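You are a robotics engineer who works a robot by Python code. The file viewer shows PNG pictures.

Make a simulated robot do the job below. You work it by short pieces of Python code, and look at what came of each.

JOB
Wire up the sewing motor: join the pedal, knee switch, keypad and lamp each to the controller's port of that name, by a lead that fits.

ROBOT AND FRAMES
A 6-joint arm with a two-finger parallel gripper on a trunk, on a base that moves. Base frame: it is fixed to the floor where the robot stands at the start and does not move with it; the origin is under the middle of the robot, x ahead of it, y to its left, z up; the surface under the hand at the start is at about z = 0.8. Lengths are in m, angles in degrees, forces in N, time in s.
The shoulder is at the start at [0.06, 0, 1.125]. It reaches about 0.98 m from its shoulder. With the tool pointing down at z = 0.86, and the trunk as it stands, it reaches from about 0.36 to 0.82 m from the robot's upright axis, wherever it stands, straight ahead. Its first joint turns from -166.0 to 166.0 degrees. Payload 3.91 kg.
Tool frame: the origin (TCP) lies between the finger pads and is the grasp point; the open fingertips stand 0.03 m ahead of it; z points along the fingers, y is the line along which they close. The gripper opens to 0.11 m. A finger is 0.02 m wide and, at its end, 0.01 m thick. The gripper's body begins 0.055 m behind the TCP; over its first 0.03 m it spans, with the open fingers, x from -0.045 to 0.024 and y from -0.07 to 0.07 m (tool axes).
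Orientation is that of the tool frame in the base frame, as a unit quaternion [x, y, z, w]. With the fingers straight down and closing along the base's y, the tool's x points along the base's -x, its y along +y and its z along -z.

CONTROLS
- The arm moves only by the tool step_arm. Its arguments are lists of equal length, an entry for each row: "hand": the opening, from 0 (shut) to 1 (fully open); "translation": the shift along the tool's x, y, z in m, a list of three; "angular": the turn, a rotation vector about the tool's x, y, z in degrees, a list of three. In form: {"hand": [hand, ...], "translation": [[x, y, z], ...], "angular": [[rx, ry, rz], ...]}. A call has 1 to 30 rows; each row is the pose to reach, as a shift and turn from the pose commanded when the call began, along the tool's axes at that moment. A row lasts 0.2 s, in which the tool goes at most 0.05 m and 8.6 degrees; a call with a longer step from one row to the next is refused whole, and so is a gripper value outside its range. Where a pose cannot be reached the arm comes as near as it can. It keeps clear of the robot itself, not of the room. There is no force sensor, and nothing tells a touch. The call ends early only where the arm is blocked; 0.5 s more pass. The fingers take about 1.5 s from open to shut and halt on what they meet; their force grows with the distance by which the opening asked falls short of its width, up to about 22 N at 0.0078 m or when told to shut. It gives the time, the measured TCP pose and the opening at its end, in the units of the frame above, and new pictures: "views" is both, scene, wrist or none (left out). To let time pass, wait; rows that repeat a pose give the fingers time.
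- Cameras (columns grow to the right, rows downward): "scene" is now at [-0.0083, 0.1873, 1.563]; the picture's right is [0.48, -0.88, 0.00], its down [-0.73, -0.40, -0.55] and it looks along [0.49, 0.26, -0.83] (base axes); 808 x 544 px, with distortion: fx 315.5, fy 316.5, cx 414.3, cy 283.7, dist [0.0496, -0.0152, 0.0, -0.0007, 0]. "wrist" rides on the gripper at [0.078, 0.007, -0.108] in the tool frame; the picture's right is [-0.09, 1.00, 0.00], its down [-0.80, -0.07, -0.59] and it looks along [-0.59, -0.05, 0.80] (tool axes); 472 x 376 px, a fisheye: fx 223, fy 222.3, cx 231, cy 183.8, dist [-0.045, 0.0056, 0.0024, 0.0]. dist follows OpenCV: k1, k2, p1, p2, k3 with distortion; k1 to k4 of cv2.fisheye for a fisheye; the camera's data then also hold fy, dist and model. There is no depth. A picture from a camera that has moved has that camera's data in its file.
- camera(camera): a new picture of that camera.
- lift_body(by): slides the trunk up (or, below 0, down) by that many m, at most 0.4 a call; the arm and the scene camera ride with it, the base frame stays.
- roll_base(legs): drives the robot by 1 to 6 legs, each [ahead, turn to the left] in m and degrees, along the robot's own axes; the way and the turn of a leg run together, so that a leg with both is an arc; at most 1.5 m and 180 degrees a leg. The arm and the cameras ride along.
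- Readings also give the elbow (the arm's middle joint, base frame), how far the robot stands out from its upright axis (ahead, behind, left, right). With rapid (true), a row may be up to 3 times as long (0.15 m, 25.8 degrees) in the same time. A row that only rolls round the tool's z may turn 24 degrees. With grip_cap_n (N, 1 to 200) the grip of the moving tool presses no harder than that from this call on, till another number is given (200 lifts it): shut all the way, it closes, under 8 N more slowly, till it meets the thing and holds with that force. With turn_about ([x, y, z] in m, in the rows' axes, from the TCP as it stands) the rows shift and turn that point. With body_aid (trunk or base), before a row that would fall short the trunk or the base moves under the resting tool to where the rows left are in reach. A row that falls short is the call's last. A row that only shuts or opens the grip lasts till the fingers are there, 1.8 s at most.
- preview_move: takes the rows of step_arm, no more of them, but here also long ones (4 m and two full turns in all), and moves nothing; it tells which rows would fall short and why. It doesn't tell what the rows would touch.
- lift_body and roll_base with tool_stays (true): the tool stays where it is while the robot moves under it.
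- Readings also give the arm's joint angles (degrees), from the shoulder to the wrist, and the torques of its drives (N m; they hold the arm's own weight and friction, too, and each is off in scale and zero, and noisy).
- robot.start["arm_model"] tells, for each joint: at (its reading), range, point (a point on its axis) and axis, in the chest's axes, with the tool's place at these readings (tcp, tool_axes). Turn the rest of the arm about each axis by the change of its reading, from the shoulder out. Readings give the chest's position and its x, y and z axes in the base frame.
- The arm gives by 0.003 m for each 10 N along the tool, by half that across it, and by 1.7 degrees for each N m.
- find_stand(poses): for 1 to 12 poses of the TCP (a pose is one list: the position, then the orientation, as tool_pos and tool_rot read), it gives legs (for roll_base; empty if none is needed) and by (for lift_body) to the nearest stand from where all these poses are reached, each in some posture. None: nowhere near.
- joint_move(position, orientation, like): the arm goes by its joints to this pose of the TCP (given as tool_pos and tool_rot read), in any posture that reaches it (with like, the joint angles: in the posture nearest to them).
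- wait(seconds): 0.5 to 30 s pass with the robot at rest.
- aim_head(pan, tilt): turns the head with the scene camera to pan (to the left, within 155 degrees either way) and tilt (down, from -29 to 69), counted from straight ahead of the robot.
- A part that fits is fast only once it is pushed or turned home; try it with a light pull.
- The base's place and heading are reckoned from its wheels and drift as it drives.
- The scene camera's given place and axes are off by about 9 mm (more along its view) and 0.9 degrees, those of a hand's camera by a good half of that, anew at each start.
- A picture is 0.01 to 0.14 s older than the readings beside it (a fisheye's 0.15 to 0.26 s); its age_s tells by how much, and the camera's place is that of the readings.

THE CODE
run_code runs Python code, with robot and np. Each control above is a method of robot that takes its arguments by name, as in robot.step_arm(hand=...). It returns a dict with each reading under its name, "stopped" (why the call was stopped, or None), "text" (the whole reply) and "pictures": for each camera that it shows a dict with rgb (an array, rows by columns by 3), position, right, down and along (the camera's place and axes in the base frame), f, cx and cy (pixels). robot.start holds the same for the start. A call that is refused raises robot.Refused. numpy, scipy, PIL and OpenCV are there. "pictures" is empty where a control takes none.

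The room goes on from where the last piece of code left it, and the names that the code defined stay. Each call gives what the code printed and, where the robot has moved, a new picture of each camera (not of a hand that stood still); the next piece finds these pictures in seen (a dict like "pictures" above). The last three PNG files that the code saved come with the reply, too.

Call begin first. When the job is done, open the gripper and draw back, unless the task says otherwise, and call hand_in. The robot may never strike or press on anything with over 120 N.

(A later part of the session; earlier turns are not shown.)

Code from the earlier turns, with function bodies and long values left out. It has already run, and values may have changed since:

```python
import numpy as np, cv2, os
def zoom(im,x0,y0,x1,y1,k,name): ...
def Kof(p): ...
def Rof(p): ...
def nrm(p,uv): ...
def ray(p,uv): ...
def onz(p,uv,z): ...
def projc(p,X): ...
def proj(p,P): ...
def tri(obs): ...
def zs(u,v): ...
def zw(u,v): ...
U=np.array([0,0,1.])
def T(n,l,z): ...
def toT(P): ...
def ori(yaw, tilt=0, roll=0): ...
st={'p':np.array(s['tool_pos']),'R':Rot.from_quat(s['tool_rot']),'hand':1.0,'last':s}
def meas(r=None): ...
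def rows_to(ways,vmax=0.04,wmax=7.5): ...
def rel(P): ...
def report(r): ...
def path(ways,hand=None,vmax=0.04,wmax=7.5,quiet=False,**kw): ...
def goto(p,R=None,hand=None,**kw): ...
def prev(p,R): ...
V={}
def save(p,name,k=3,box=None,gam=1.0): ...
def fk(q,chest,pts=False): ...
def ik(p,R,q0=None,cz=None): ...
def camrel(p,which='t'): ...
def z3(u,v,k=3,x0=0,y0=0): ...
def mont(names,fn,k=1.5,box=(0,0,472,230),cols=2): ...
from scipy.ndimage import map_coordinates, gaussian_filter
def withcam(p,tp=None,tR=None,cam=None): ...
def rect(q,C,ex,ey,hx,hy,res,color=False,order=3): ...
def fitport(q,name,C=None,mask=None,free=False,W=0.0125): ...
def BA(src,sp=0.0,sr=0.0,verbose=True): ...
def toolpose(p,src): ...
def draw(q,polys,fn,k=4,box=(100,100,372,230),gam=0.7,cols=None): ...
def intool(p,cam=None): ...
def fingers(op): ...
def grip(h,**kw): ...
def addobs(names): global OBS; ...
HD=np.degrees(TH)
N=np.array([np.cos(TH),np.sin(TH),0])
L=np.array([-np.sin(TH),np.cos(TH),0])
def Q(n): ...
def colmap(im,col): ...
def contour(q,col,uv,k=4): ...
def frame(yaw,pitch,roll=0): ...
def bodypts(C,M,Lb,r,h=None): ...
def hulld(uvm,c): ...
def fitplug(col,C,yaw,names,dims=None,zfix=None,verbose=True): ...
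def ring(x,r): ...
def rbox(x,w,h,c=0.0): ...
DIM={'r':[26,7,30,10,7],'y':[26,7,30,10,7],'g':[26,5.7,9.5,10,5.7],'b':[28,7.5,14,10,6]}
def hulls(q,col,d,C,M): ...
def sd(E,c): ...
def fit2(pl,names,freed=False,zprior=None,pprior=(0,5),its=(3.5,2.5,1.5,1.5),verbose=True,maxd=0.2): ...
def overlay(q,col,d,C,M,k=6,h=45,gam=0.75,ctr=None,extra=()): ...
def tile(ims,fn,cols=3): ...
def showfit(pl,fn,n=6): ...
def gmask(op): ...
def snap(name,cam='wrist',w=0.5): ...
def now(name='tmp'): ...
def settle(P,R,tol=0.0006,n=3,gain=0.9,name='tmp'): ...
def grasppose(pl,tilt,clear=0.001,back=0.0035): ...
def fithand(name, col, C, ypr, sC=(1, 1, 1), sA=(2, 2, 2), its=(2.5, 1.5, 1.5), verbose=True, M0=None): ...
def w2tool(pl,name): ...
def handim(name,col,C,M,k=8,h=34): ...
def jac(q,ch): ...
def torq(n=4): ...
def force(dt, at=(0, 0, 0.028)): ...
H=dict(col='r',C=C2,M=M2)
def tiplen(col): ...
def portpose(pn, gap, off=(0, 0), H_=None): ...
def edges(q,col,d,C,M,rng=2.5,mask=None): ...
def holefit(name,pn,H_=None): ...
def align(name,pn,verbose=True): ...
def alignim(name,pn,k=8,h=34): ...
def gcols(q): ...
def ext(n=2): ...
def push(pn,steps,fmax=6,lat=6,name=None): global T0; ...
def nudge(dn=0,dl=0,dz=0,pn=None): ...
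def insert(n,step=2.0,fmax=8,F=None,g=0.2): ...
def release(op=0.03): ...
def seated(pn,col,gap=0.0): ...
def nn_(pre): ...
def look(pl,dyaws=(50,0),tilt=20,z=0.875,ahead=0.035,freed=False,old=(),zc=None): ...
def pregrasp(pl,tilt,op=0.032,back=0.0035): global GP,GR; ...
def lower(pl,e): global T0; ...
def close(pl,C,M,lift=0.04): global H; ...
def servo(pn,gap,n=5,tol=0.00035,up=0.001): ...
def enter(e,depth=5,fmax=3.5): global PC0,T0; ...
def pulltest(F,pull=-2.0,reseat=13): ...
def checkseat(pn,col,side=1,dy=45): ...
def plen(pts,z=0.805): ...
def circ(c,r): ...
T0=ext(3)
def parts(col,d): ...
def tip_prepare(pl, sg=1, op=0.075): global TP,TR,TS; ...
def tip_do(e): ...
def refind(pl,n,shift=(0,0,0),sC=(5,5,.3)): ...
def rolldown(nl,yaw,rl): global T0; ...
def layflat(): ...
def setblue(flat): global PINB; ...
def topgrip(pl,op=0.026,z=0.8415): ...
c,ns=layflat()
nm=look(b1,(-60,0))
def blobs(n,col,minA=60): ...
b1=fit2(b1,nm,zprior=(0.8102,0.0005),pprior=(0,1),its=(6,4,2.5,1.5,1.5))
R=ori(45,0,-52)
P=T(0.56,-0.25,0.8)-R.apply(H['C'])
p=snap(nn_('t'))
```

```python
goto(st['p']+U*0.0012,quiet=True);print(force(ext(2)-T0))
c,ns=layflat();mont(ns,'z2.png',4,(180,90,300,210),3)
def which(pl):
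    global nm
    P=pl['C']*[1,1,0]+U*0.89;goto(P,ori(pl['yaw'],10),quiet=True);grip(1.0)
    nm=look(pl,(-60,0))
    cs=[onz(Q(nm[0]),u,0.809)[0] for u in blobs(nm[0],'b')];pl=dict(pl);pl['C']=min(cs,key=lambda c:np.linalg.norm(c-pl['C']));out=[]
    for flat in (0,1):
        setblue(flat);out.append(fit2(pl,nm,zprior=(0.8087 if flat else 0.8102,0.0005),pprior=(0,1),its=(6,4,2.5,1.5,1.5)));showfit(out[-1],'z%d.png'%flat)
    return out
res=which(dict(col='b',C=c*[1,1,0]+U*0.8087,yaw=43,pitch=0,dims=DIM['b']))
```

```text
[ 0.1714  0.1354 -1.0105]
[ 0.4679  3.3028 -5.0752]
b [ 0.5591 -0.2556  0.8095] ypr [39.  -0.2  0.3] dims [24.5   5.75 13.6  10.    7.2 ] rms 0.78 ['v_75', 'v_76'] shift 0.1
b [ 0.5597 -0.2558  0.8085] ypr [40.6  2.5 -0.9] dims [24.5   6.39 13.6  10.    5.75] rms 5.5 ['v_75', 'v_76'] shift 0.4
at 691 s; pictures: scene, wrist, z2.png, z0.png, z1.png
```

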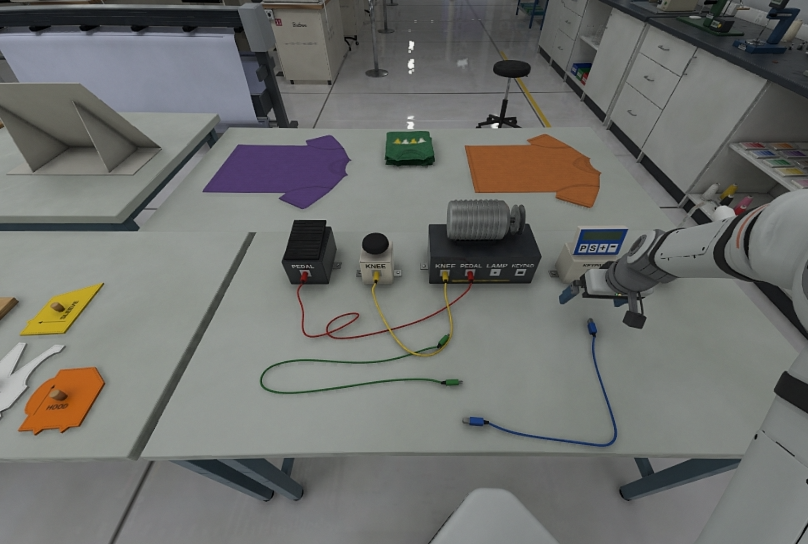

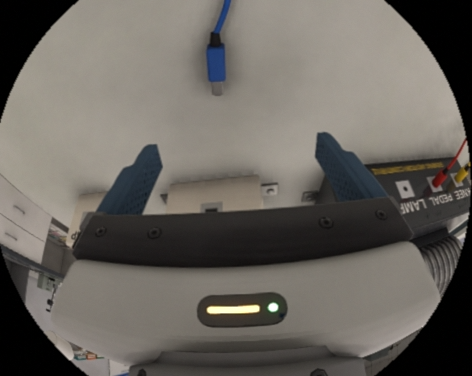

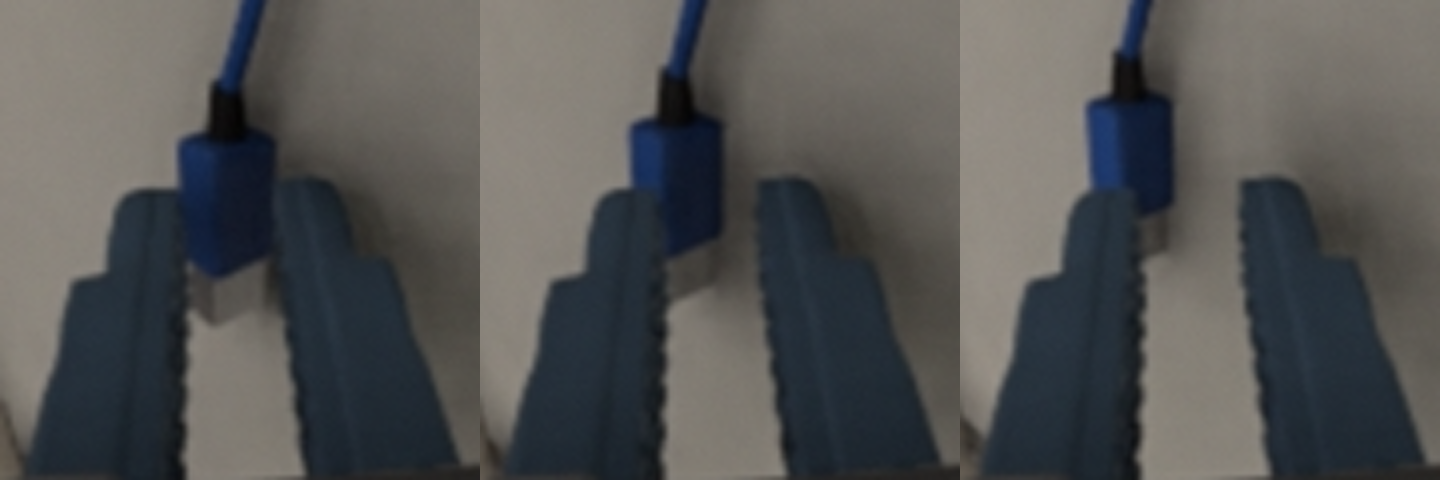

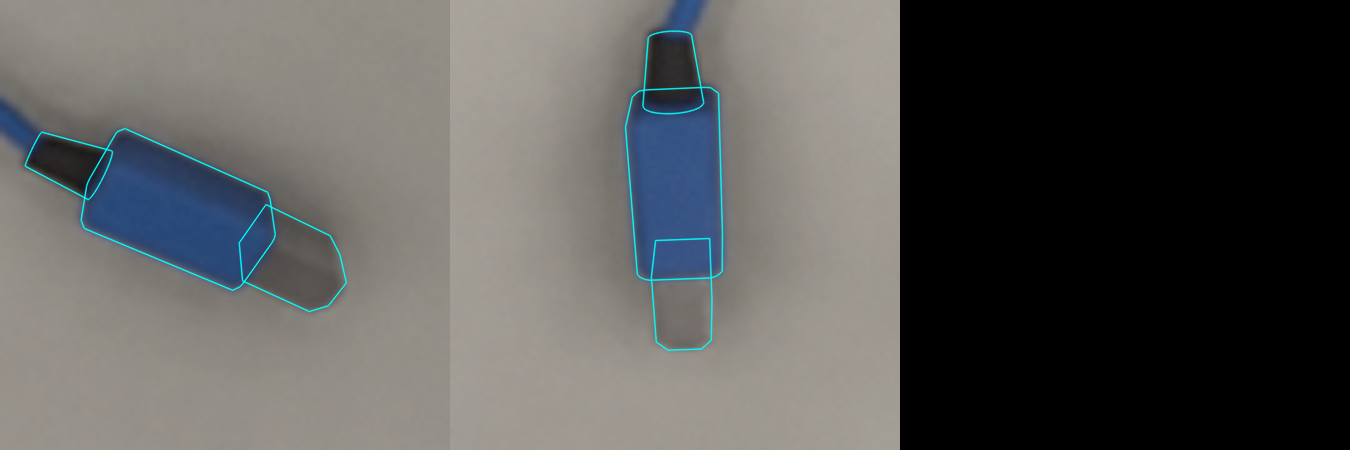

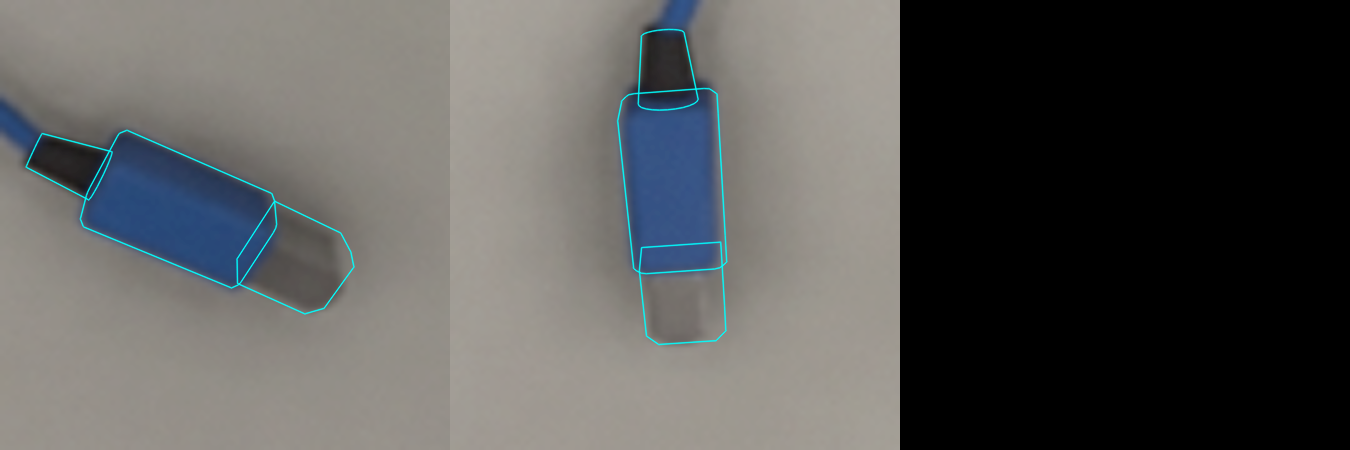

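```python
setblue(0);b1=res[0];b1['pitch']=0;b1['roll']=0
def topgrip(pl,op=0.026,zt=0.0338):
    R=ori(pl['yaw'],0);P=pl['C'].copy();P[2]=0.8415+zt-0.0318
    goto(P+U*0.035,R,hand=op/0.11,quiet=True);grip(op/0.11)
    goto(P+U*0.008,R,vmax=0.012,quiet=True);n=nn_('g');snap(n)
    C,M=w2tool(pl,n);print((C*1e3).round(1));C,M=fithand(n,'b',C,M,(1.5,1.5,.5),(1,.2,.5),its=(3.5,2.5,1.5,1.5))
    e=R.apply(C-R.inv().apply(pl['C']-st['p']))*[1,1,.5];print('corr',(toT(e)*1e3).round(1))
    goto(P+e,vmax=0.004,quiet=True)
    for i in range(5):
        n=nn_('g');snap(n);C,M=w2tool(pl,n);C,M=fithand(n,'b',C,M,(1.5,1.5,.7),(1,.2,.5),its=(3.5,2.5,1.5,1.5))
        dz=zt-C[2]
        if abs(dz)<0.0005 or i==4: break
        goto(st['p']+U*dz*0.6,quiet=True)
    return [handim(n,'b',C,M,7)]+close(pl,C,M,0.03)
tile(topgrip(b1),'z1.png')
rolldown((0.56,-0.27),22,-52)
p=snap(nn_('t'));save(p,'z2.png',5,(150,0,330,210),0.7)
```

```text
[ 1.9 -0.4 41.9]
inhand g_77 C [ 1.1 -1.1 42.2] axis yaw -0.4 tilt -0.0 delta [ 0.83 -0.63 -0.33 -0.42 -0.02 -0.27] n [64, 21, 24] rms 0.86
corr [-1.3 -0.9 -0.1]
inhand g_78 C [-0.1 -0.6 34.3] axis yaw -0.1 tilt -0.1 delta [ 0.84 -0.06  0.92 -0.01  0.03 -0.46] n [65, 22, 26] rms 0.92
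inhand g_79 C [ 0.4 -0.6 32.3] axis yaw -0.1 tilt -0.2 delta [-0.16 -0.28  0.52 -0.13  0.11 -0.32] n [64, 19, 25] rms 0.76
inhand g_80 C [ 0.2 -1.6 33.5] axis yaw -0.2 tilt -0.1 delta [-0.2   0.32  0.47 -0.09  0.08 -0.39] n [62, 20, 27] rms 0.75
opening 0.011
inhand g_81 C [ 0.8 -0.2 34. ] axis yaw -1.0 tilt -1.7 delta [-0.64 -0.18 -0.45 -0.82  1.59  0.2 ] n [21, 19, 26] rms 1.02
opening 0.011
inhand g_82 C [ 0.7 -0.1 34.5] axis yaw -0.6 tilt -2.2 delta [ 0.11  0.12 -0.53  0.38  0.52 -0.18] n [22, 19, 28] rms 1.12
t 703.4 T [ 0.573  -0.2437  0.8742] err mm [ 1.   1.9 -0.8] rot [ 0.02 -0.09 -0.04] open 0.011 J [-41.7, 45.2, 0.0, 88.9, -49.7, 76.3, 45.9] stop None
0.842 [-0.1 -0.   0.1]
0.839 [0.  0.1 0.1]
0.836 [-0.1 -0.  -0. ]
0.835 [ 0.1 -0.  -0.1]
0.834 [-0.1 -0.  -0. ]
0.833 [ 0. -0. -0.]
0.832 [ 0.  0. -0.]
0.831 [-0.2  0.1 -1. ]
0.83 [ 0.3  0.1 -2.8]
at 719 s; pictures: scene, wrist, z1.png, z2.png
```

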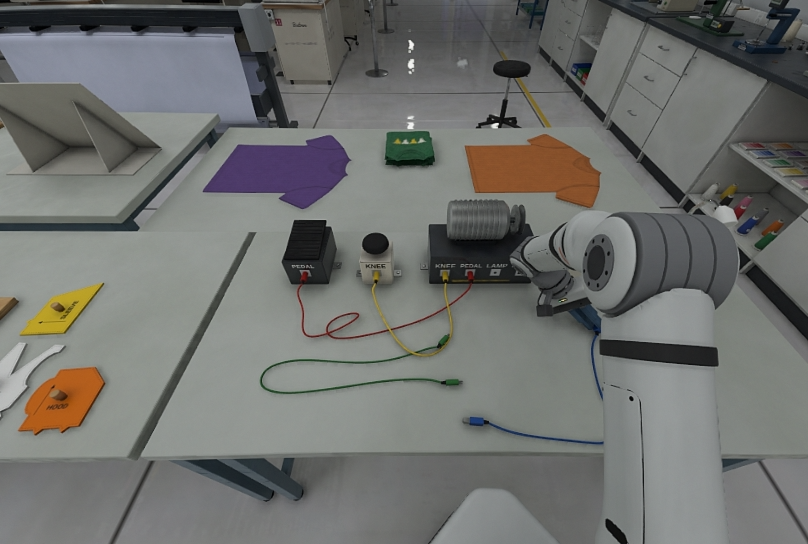

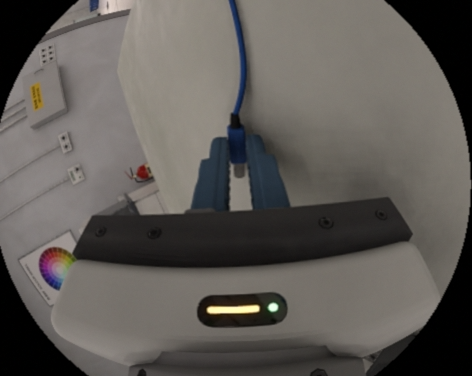

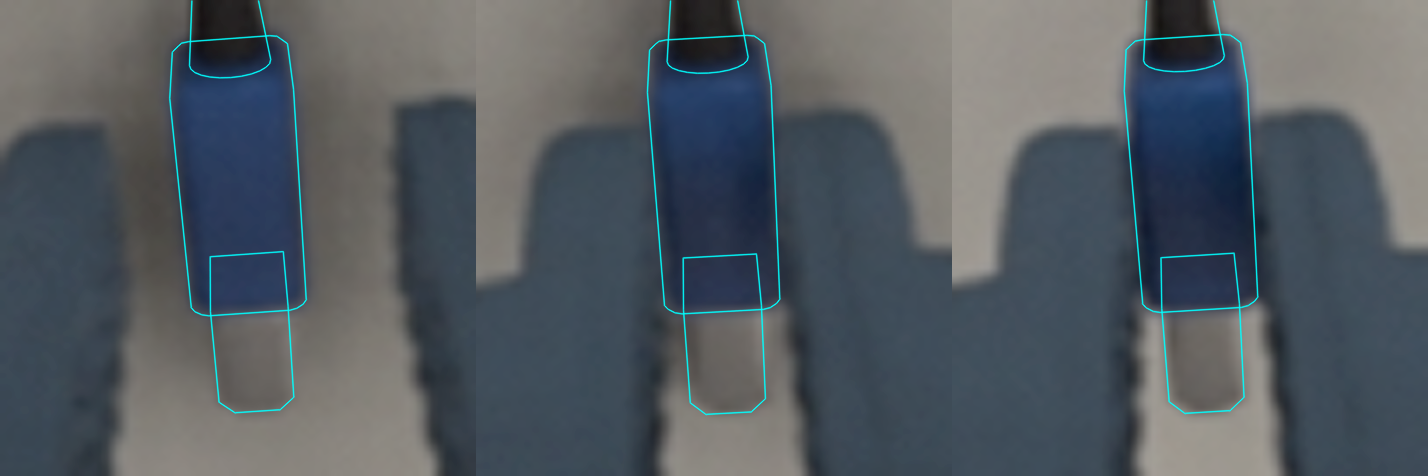

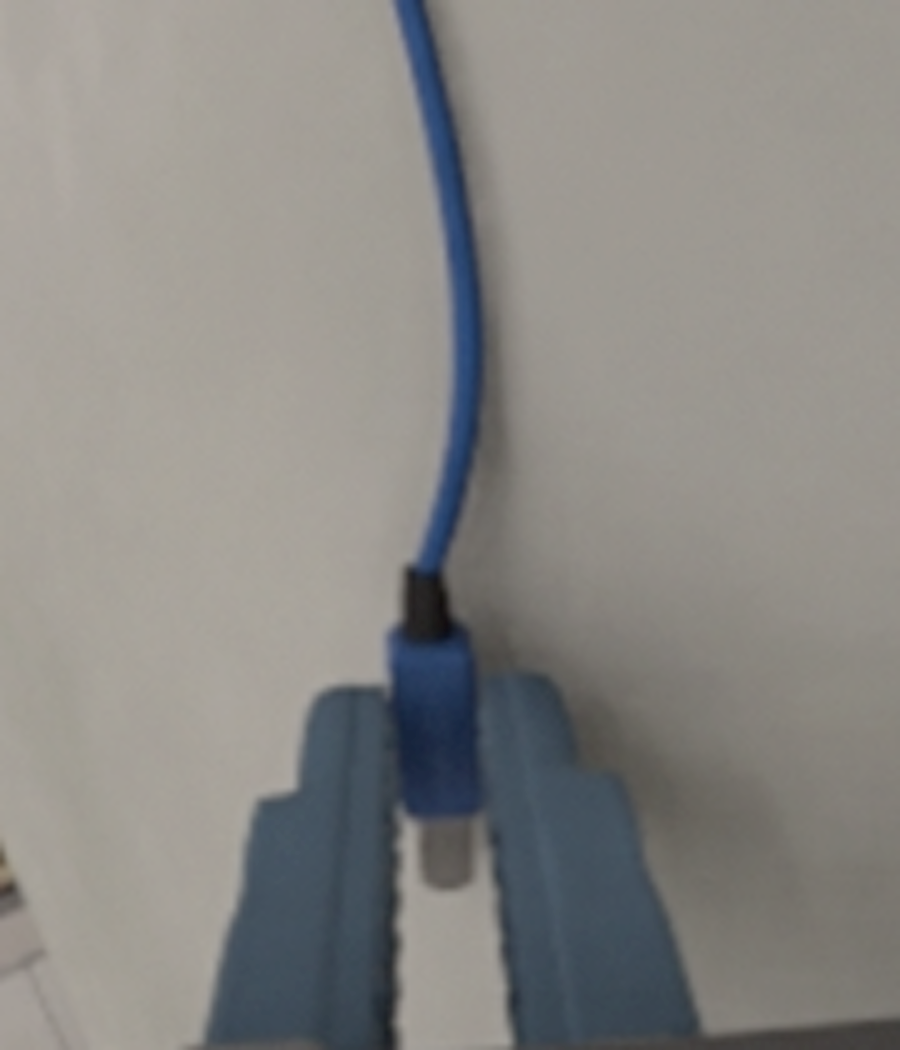

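```python
goto(st['p']+U*0.0005,quiet=True);print(force(ext(2)-T0))
a,Ra=now();c=a+Ra.apply(H['C']);ns=[]
grip(0.0130/0.11);n=nn_('t');snap(n);ns.append(n);print(V[n]['open'],force(ext(2)-T0))
away=L*0.97+N*0.25
for d in (0.004,0.005):
    goto(st['p']+away*d,vmax=0.003,quiet=True);n=nn_('t');snap(n);ns.append(n);print(force(ext(2)-T0))
mont(ns,'z2.png',5,(190,95,285,200),3)
```

```text
[ 0.1864  0.0635 -2.7338]
0.0123 [ 0.3309  0.3032 -3.8623]
[ 0.7841  3.6991 -4.0791]
[ 0.5011  3.5709 -4.0296]
at 728 s; pictures: scene, wrist, z2.png
```

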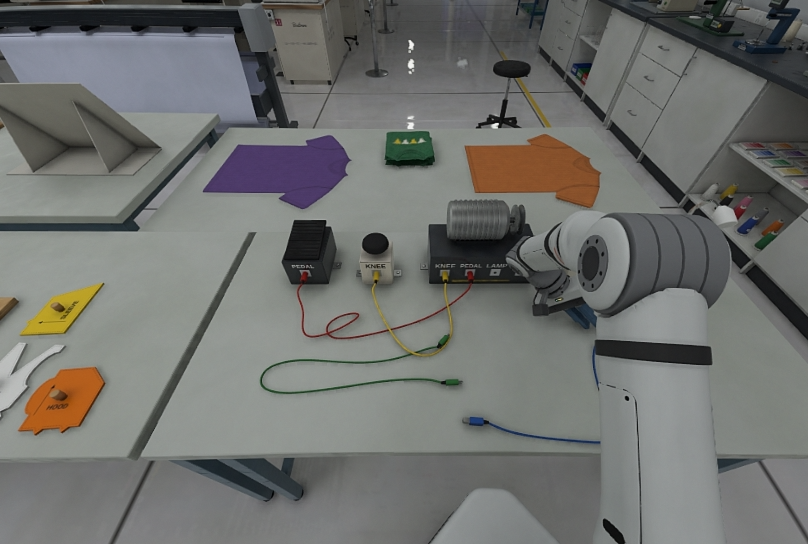

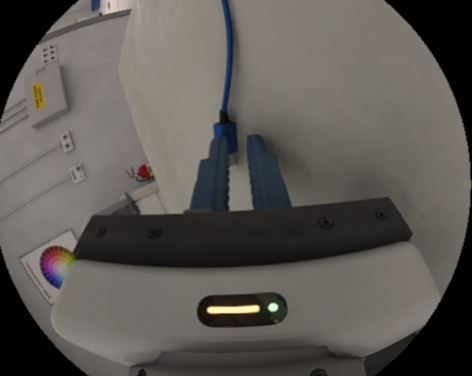

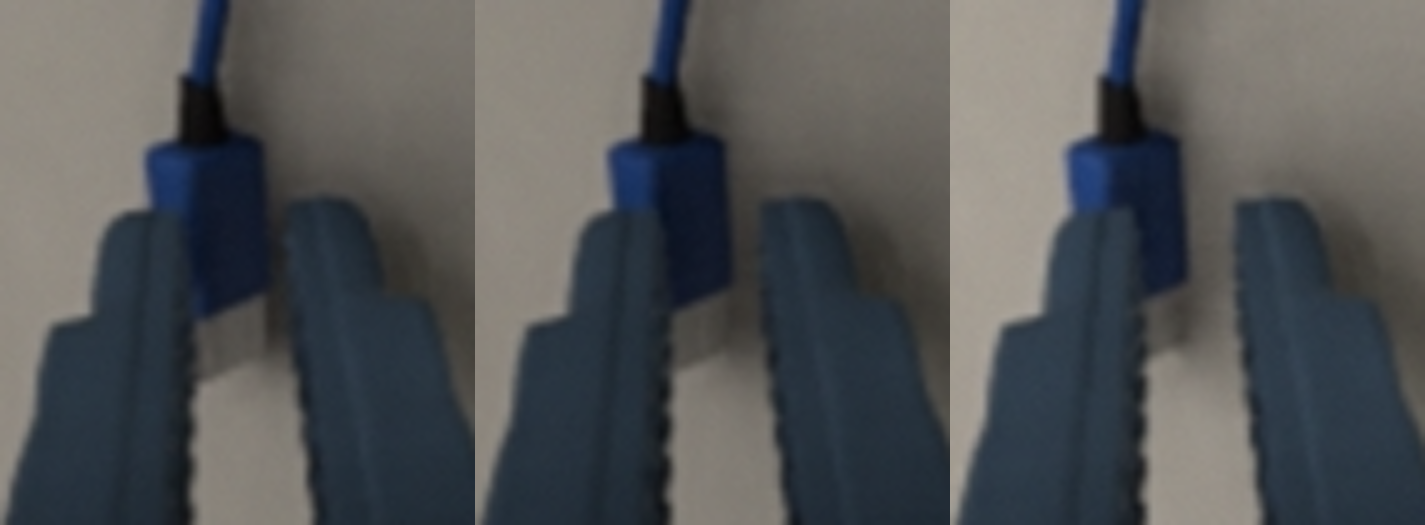

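```python
goto(st['p']+U*0.006+away*0.006,vmax=0.003,quiet=True);goto(st['p']+U*0.04,vmax=0.01,quiet=True)
res=which(dict(col='b',C=c*[1,1,0]+U*0.8087,yaw=30,pitch=0,dims=DIM['b']))
```

```text
b [ 0.5571 -0.2765  0.8095] ypr [20.8 -0.5 -0.3] dims [24.5   5.75 13.6  10.    7.2 ] rms 0.77 ['v_87', 'v_88'] shift 0.5
b [ 0.5578 -0.2769  0.808 ] ypr [22.7  3.   0. ] dims [24.5   6.42 13.6  10.    5.75] rms 5.36 ['v_87', 'v_88'] shift 0.6
at 739 s; pictures: scene, wrist, z0.png, z1.png
```

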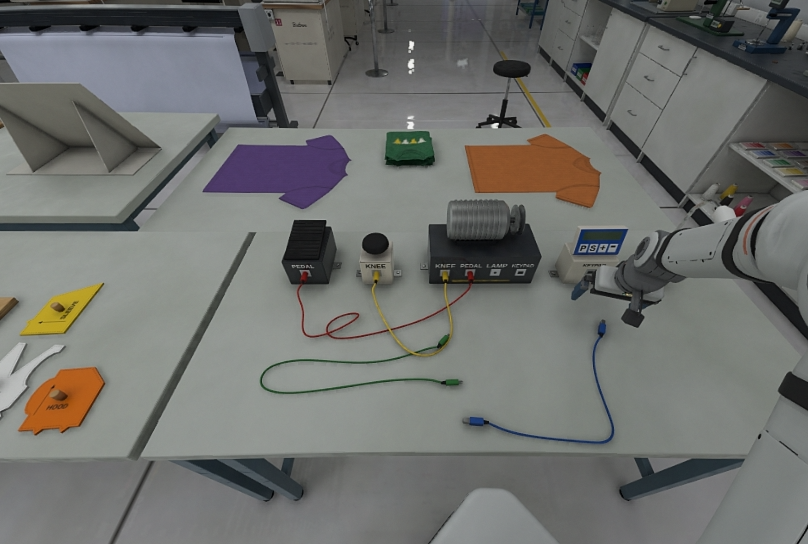

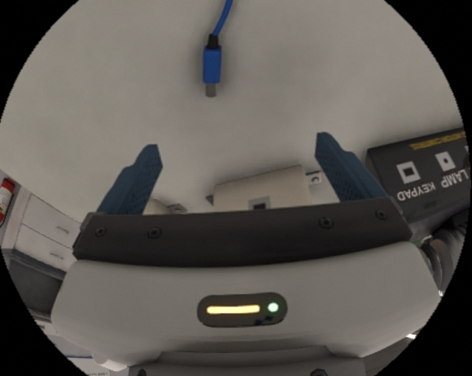

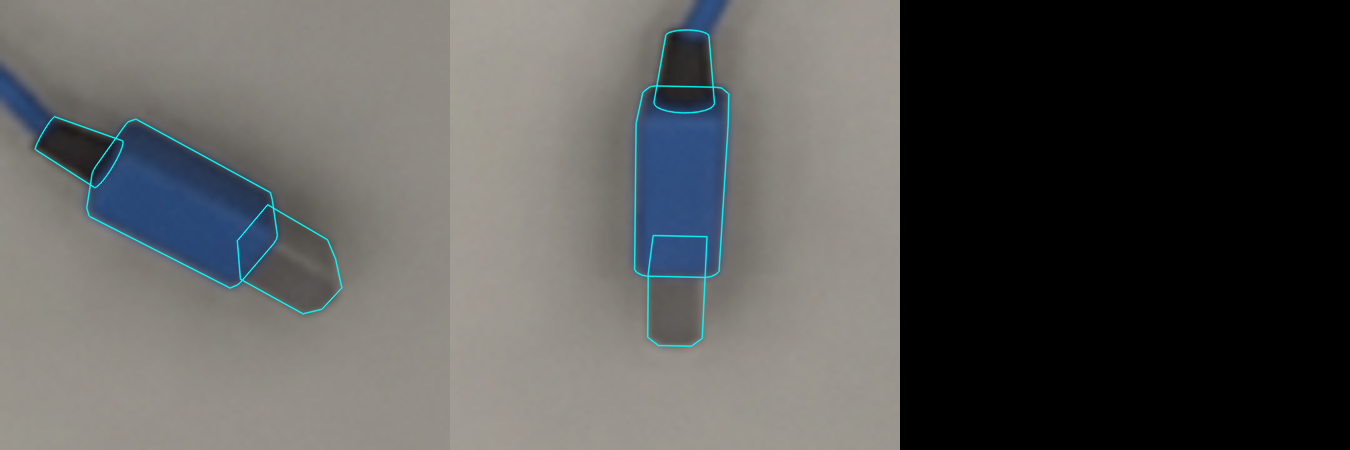

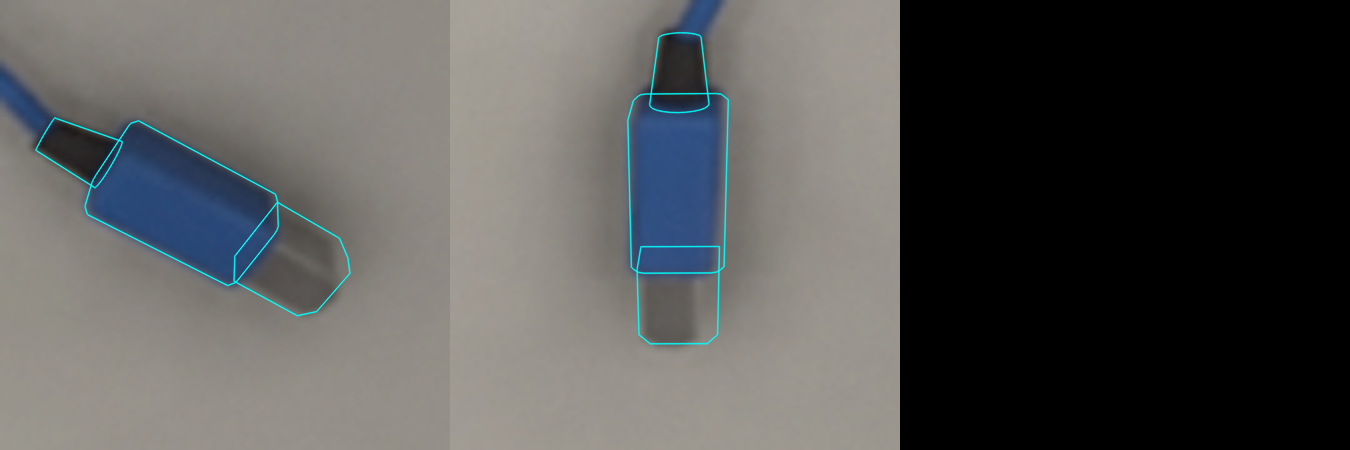

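```python
setblue(0);b1=res[0];b1['pitch']=0;b1['roll']=0
def roll_prepare(pl,side=-1,beta=27):
    # side=-1: roll the plug toward its own right
    global TR,TS,T0
    TS=frame(pl['yaw'],0)[:,1]*side;TR=ori(pl['yaw']-side*90,beta)
    c1=pl['C']+TS*0.006+U*0.0075;P=c1-TR.apply([0.0055,0,0.028])
    print(ik(P,TR,[-20,40,0,95,25,50,-100]))
    goto(P+U*0.05,TR,hand=0,quiet=True);grip(0);goto(P+U*0.014,vmax=0.012,quiet=True);n=nn_('t');snap(n)
    C,M=w2tool(pl,n);print((C*1e3).round(1));C,M=fithand(n,'b',C,M,(1.5,1.5,.5),(1,.2,.5),its=(3.5,2.5,1.5,1.5))
    e=TR.apply(C-TR.inv().apply(pl['C']-st['p']))*[1,1,.5];print('corr',(toT(e)*1e3).round(1))
    im=handim(n,'b',C,M,7,40)
    goto(P+e+U*0.003,vmax=0.004,quiet=True);T0=ext(3)
    for i in range(10):
        goto(st['p']-U*0.0007,quiet=True);F=force(ext(2)-T0);print((st['p'][2]-P[2]).round(4),F.round(1))
        if F[2]<-3.0: break
    n=nn_('t');snap(n);C,M=w2tool(pl,n);C,M=fithand(n,'b',C,M,(1.5,1.5,.5),(1,.2,5),its=(3.5,2.5,1.5,1.5))
    return [im,handim(n,'b',C,M,7,40)]
tile(roll_prepare(b1),'z1.png',2)
```

```text
(array([ -12.,   40.,    0.,   95.,   33.,   55., -121.]), np.float64(0.0))
[12.6 -0.5 49.2]
inhand t_89 C [13.3 -0.4 49.2] axis yaw -89.1 tilt 14.7 delta [-0.18 -0.62 -0.34  0.64  0.12  0.22] n [64, 26, 39] rms 0.79
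corr [-1.1 -3.1 -0.5]
0.0018 [-0.1  0.  -0. ]
0.0011 [-0.1 -0.1  0. ]
0.0004 [-0.1  0.   0.1]
-0.0003 [-0.   0.1 -0.4]
-0.001 [-0.   0.1 -0.6]
-0.0017 [ 0.2 -0.3 -3. ]
inhand t_90 C [ 4.   1.2 37.6] axis yaw -89.2 tilt 9.3 delta [-0.06 -0.69  0.05  0.5   0.17  0.57] n [37, 27, 32] rms 0.71
at 755 s; pictures: scene, wrist, z1.png
```

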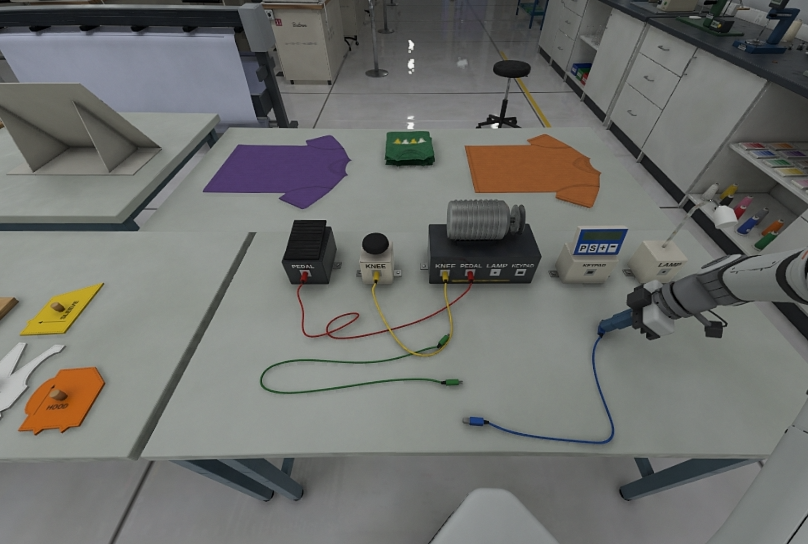

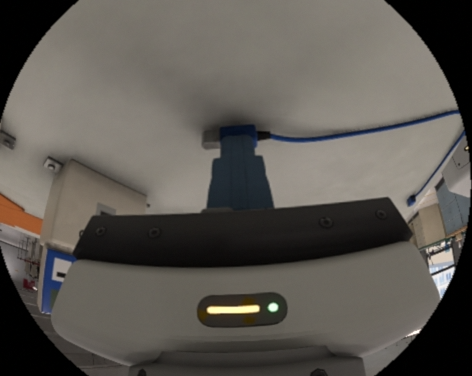

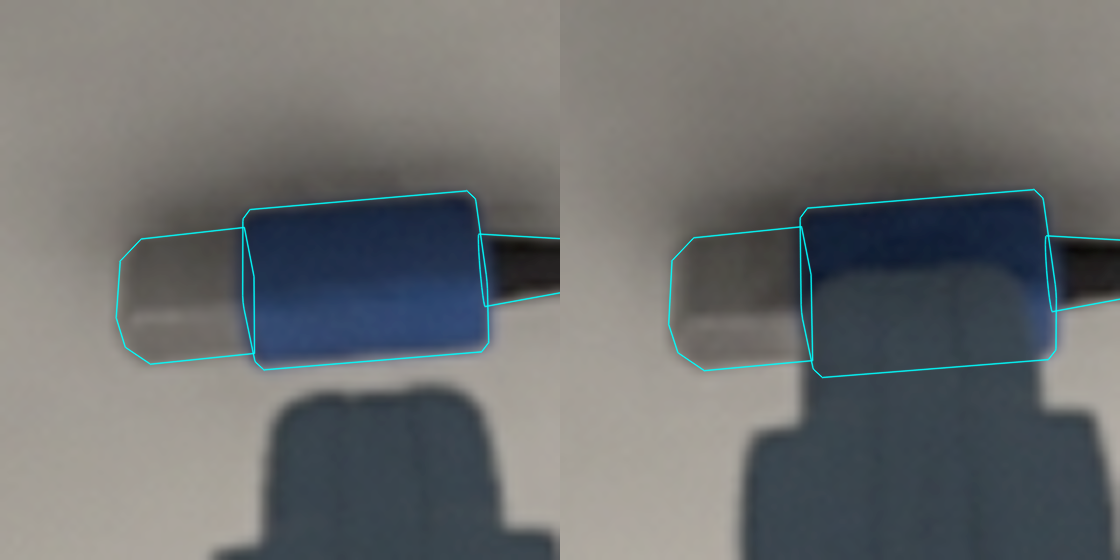

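```python
def roll_do(xs,beta=27,want=4.0):
    global RP,RZ
    th=np.radians(np.linspace(0,90,91));b=np.radians(beta);ph=np.arctan(12/15)
    X=np.where(th<b,15*np.sin(th),15*np.sin(b)+19.2*(np.sin(th-ph)-np.sin(b-ph)));Z=np.where(th<b,15*np.cos(th)-15,15*np.cos(b)-15+19.2*(np.cos(th-ph)-np.cos(b-ph)))
    ns=[]
    for x in xs:
        goto(RP+TS*x*1e-3+U*(np.interp(x,X,Z)+RZ)*1e-3,vmax=0.0015,quiet=True);F=force(ext(2)-T0)
        n=nn_('t');snap(n,w=0);ns.append(n);print(x,round(RZ,1),F.round(1))
        RZ+=np.clip((-F[2]-want)*0.15,-0.5,0.8)
        if F[2]<-12: break
    return ns
RP=st['p'].copy();RZ=-0.3
ns=roll_do([2,4,6.5,9,11.5,14,16.5,19,21,23,24.5,26])
mont(ns,'z1.png',4,(190,105,280,170),4)
```

```text
2 -0.3 [ 0.5  0.2 -3.1]
4 -0.4 [-0.2  1.4 -4. ]
6.5 -0.4 [-0.   1.4 -3.1]
9 -0.6 [-0.5 -0.3 -5.3]
11.5 -0.4 [-0.3  0.6 -4.9]
14 -0.2 [-0.1  0.9 -4.2]
16.5 -0.2 [ 0.1  1.2 -3.4]
19 -0.3 [-0.1 -0.   0. ]
21 -0.8 [-0.1 -0.  -0. ]
23 -1.3 [-0.1 -0.   0.2]
24.5 -1.8 [-0.1  0.1  0. ]
26 -2.3 [-0.1 -0.  -0. ]
at 775 s; pictures: scene, wrist, z1.png
```

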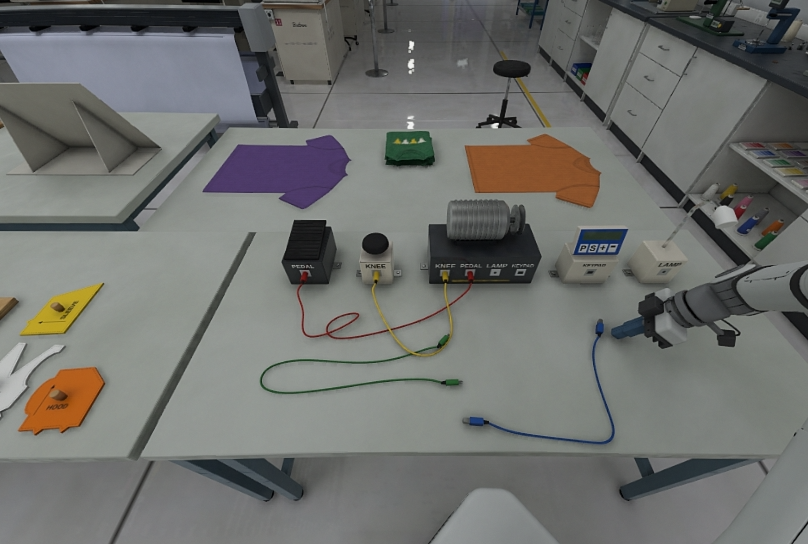

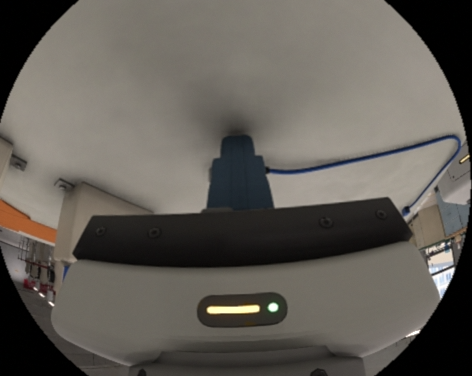

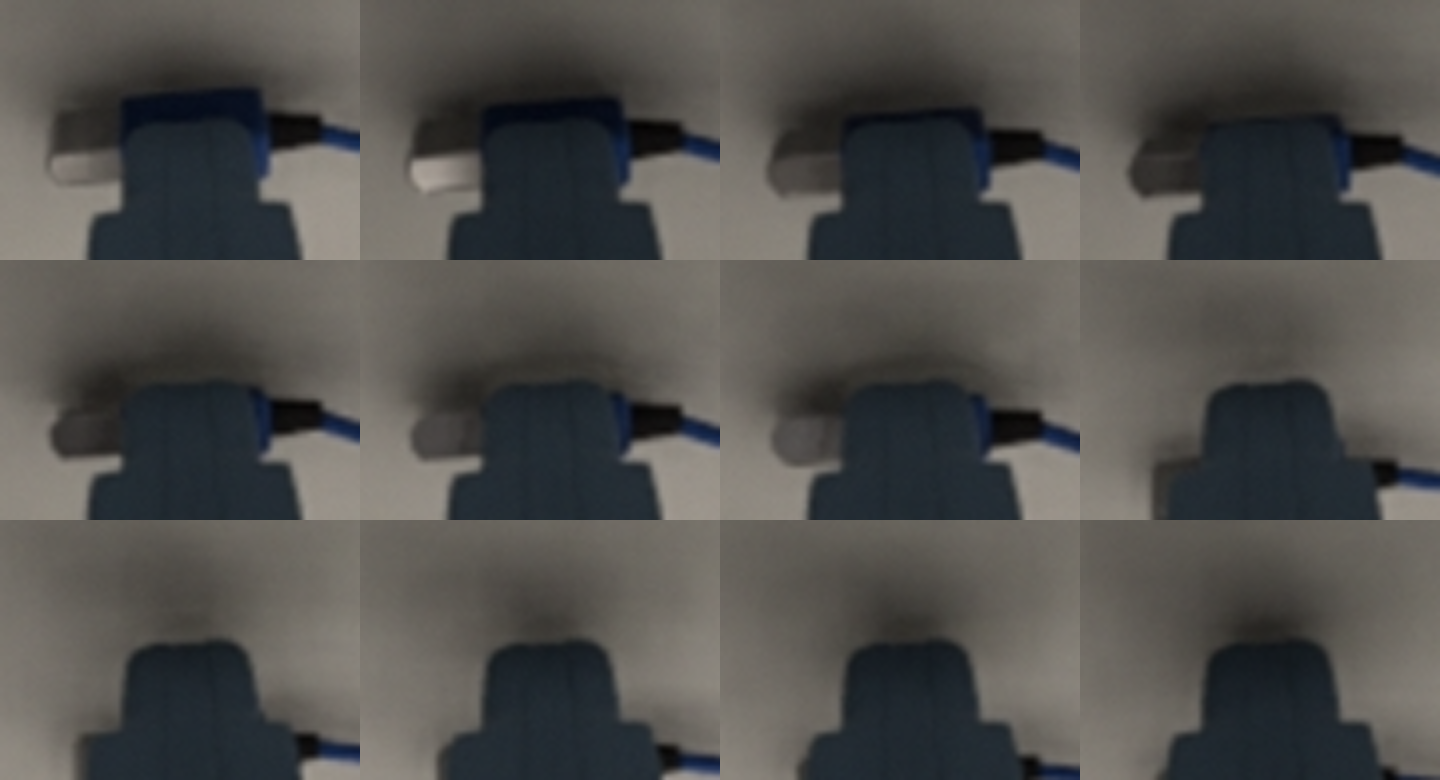

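```python
goto(st['p']+U*0.045,vmax=0.01,quiet=True)
res=which(dict(col='b',C=b1['C'],yaw=25,pitch=0,dims=DIM['b']))
```

```text
b [ 0.559  -0.2728  0.8103] ypr [23.5 -0.8 -0.6] dims [24.5   5.75 13.6  10.    7.2 ] rms 0.72 ['v_103', 'v_104'] shift 0.2
b [ 0.5601 -0.2745  0.8038] ypr [23.6 -1.   0.4] dims [24.5   6.53 13.6  10.    5.75] rms 4.74 ['v_103', 'v_104'] shift 2.4
at 787 s; pictures: scene, wrist, z0.png, z1.png
```

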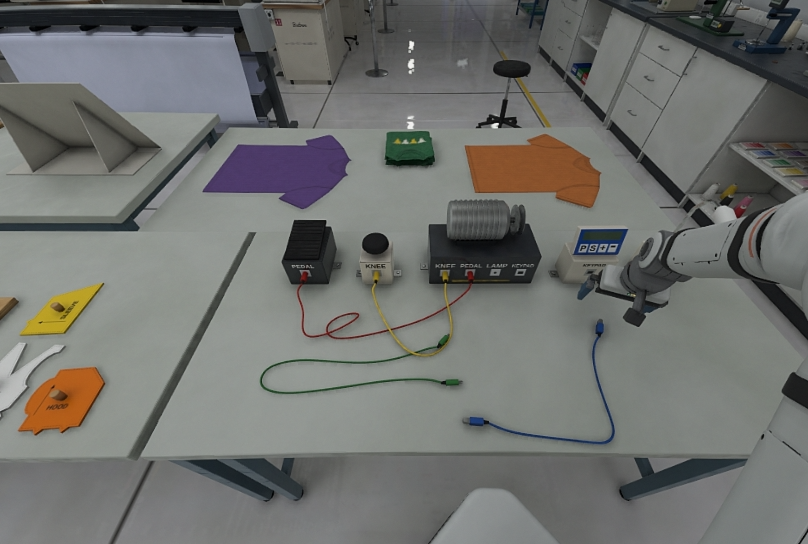

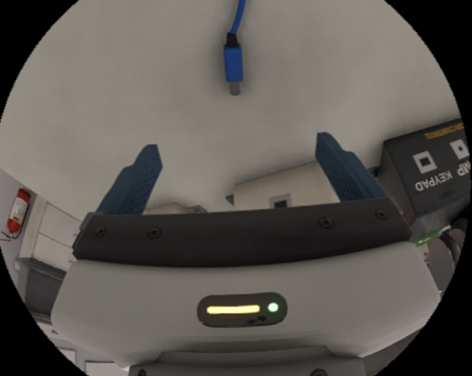

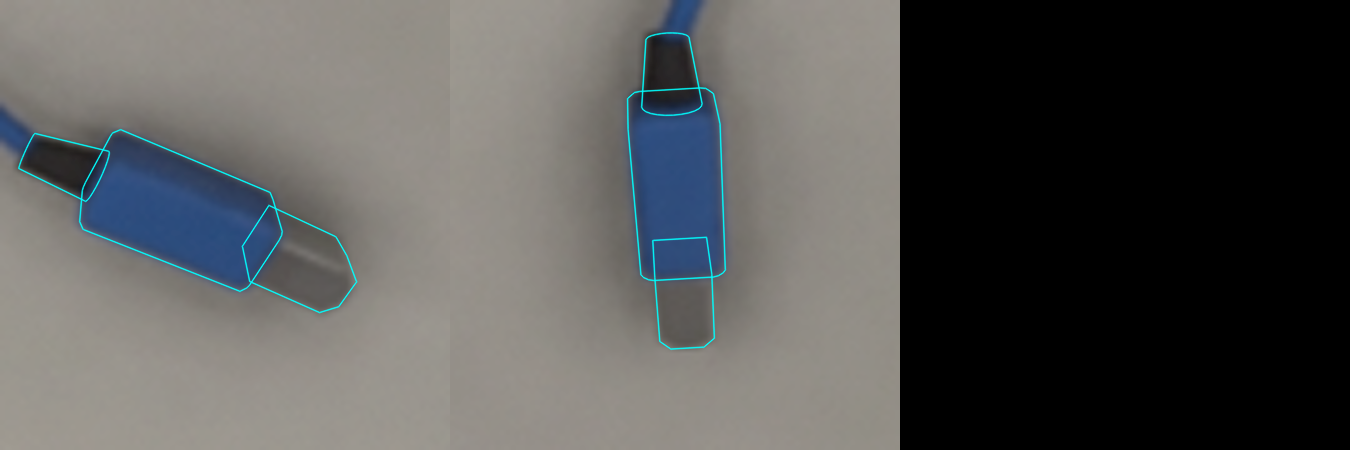

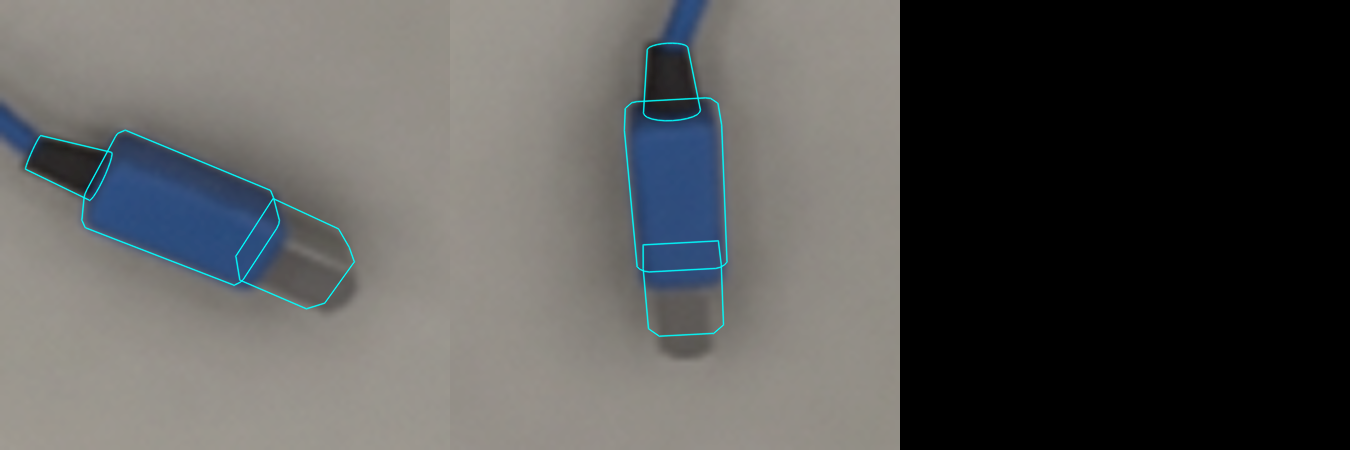

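```python
setblue(0);b1=res[0];b1['pitch']=0;b1['roll']=0;b1['C'][2]=0.8102
n,C,M,e=pregrasp(b1,22,op=0.03)
n,C,M=lower(b1,e)
ims=[handim(n,'b',C,M,7)]+close(b1,C,M);tile(ims,'z1.png')
CUR='Y';P,R=portpose(CUR,0.03);print(toT(P),np.degrees((R*ori(HD,22).inv()).as_rotvec()))
path([(T(0.60,-0.285,0.875),R),(P,R)],vmax=0.015,wmax=5)
n=nn_('h');snap(n);V[n]['agn']=True;align(n,CUR);save(V[n],'z2.png',9,(190,120,290,220),0.7)
```

```text
predicted [ 3.  -1.8 39.2]
inhand g_105 C [ 4.5 -2.1 38.9] axis yaw 0.1 tilt 21.7 delta [-1.5  -0.26 -0.28  0.2   0.32 -0.27] n [65, 12, 19] rms 0.72
correction [-2.  -1.4 -0.2]
  z 0.8333 [-0.1 -0.   0.1]
  z 0.8326 [ 0.1 -0.2 -0.2]
  z 0.8319 [ 0.   0.1 -0.1]
  z 0.8312 [-0.  -0.1 -0. ]
  z 0.8305 [ 0.   0.2 -2.3]
predicted [-2.4 -0.6 25.1]
inhand g_106 C [-1.6 -0.1 24.3] axis yaw -0.0 tilt 22.0 delta [-1.03  0.5   0.4   0.11  0.07  0.06] n [66, 9, 18] rms 0.79
opening 0.011
inhand g_107 C [-1.4  0.  24.7] axis yaw -0.7 tilt 21.2 delta [-0.05  0.01 -0.43 -0.68  0.79 -0.07] n [8, 8, 19] rms 0.8
opening 0.011
inhand g_108 C [-1.5  0.1 25. ] axis yaw -0.7 tilt 21.1 delta [ 0.25  0.12 -0.19  0.06  0.1   1.46] n [11, 11, 18] rms 0.87
[ 0.6355 -0.2889  0.8685] [-1.6604 -0.4847  0.6557]
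t 805.3 T [ 0.6381 -0.2878  0.8686] err mm [2.6 1.1 0.1] rot [-0.1  -0.08 -0.3 ] open 0.011 J [-22.2, 36.8, 0.0, 94.2, 15.2, 30.0, -37.1] stop None
h_109 hole - tip (n,l,z) mm [28.56 -2.43 -0.17] hole vs map [-0.03 -1.02  0.01] axis deg [-0.26  0.06] rms 2.4 491
at 806 s; pictures: scene, wrist, z1.png, z2.png
```

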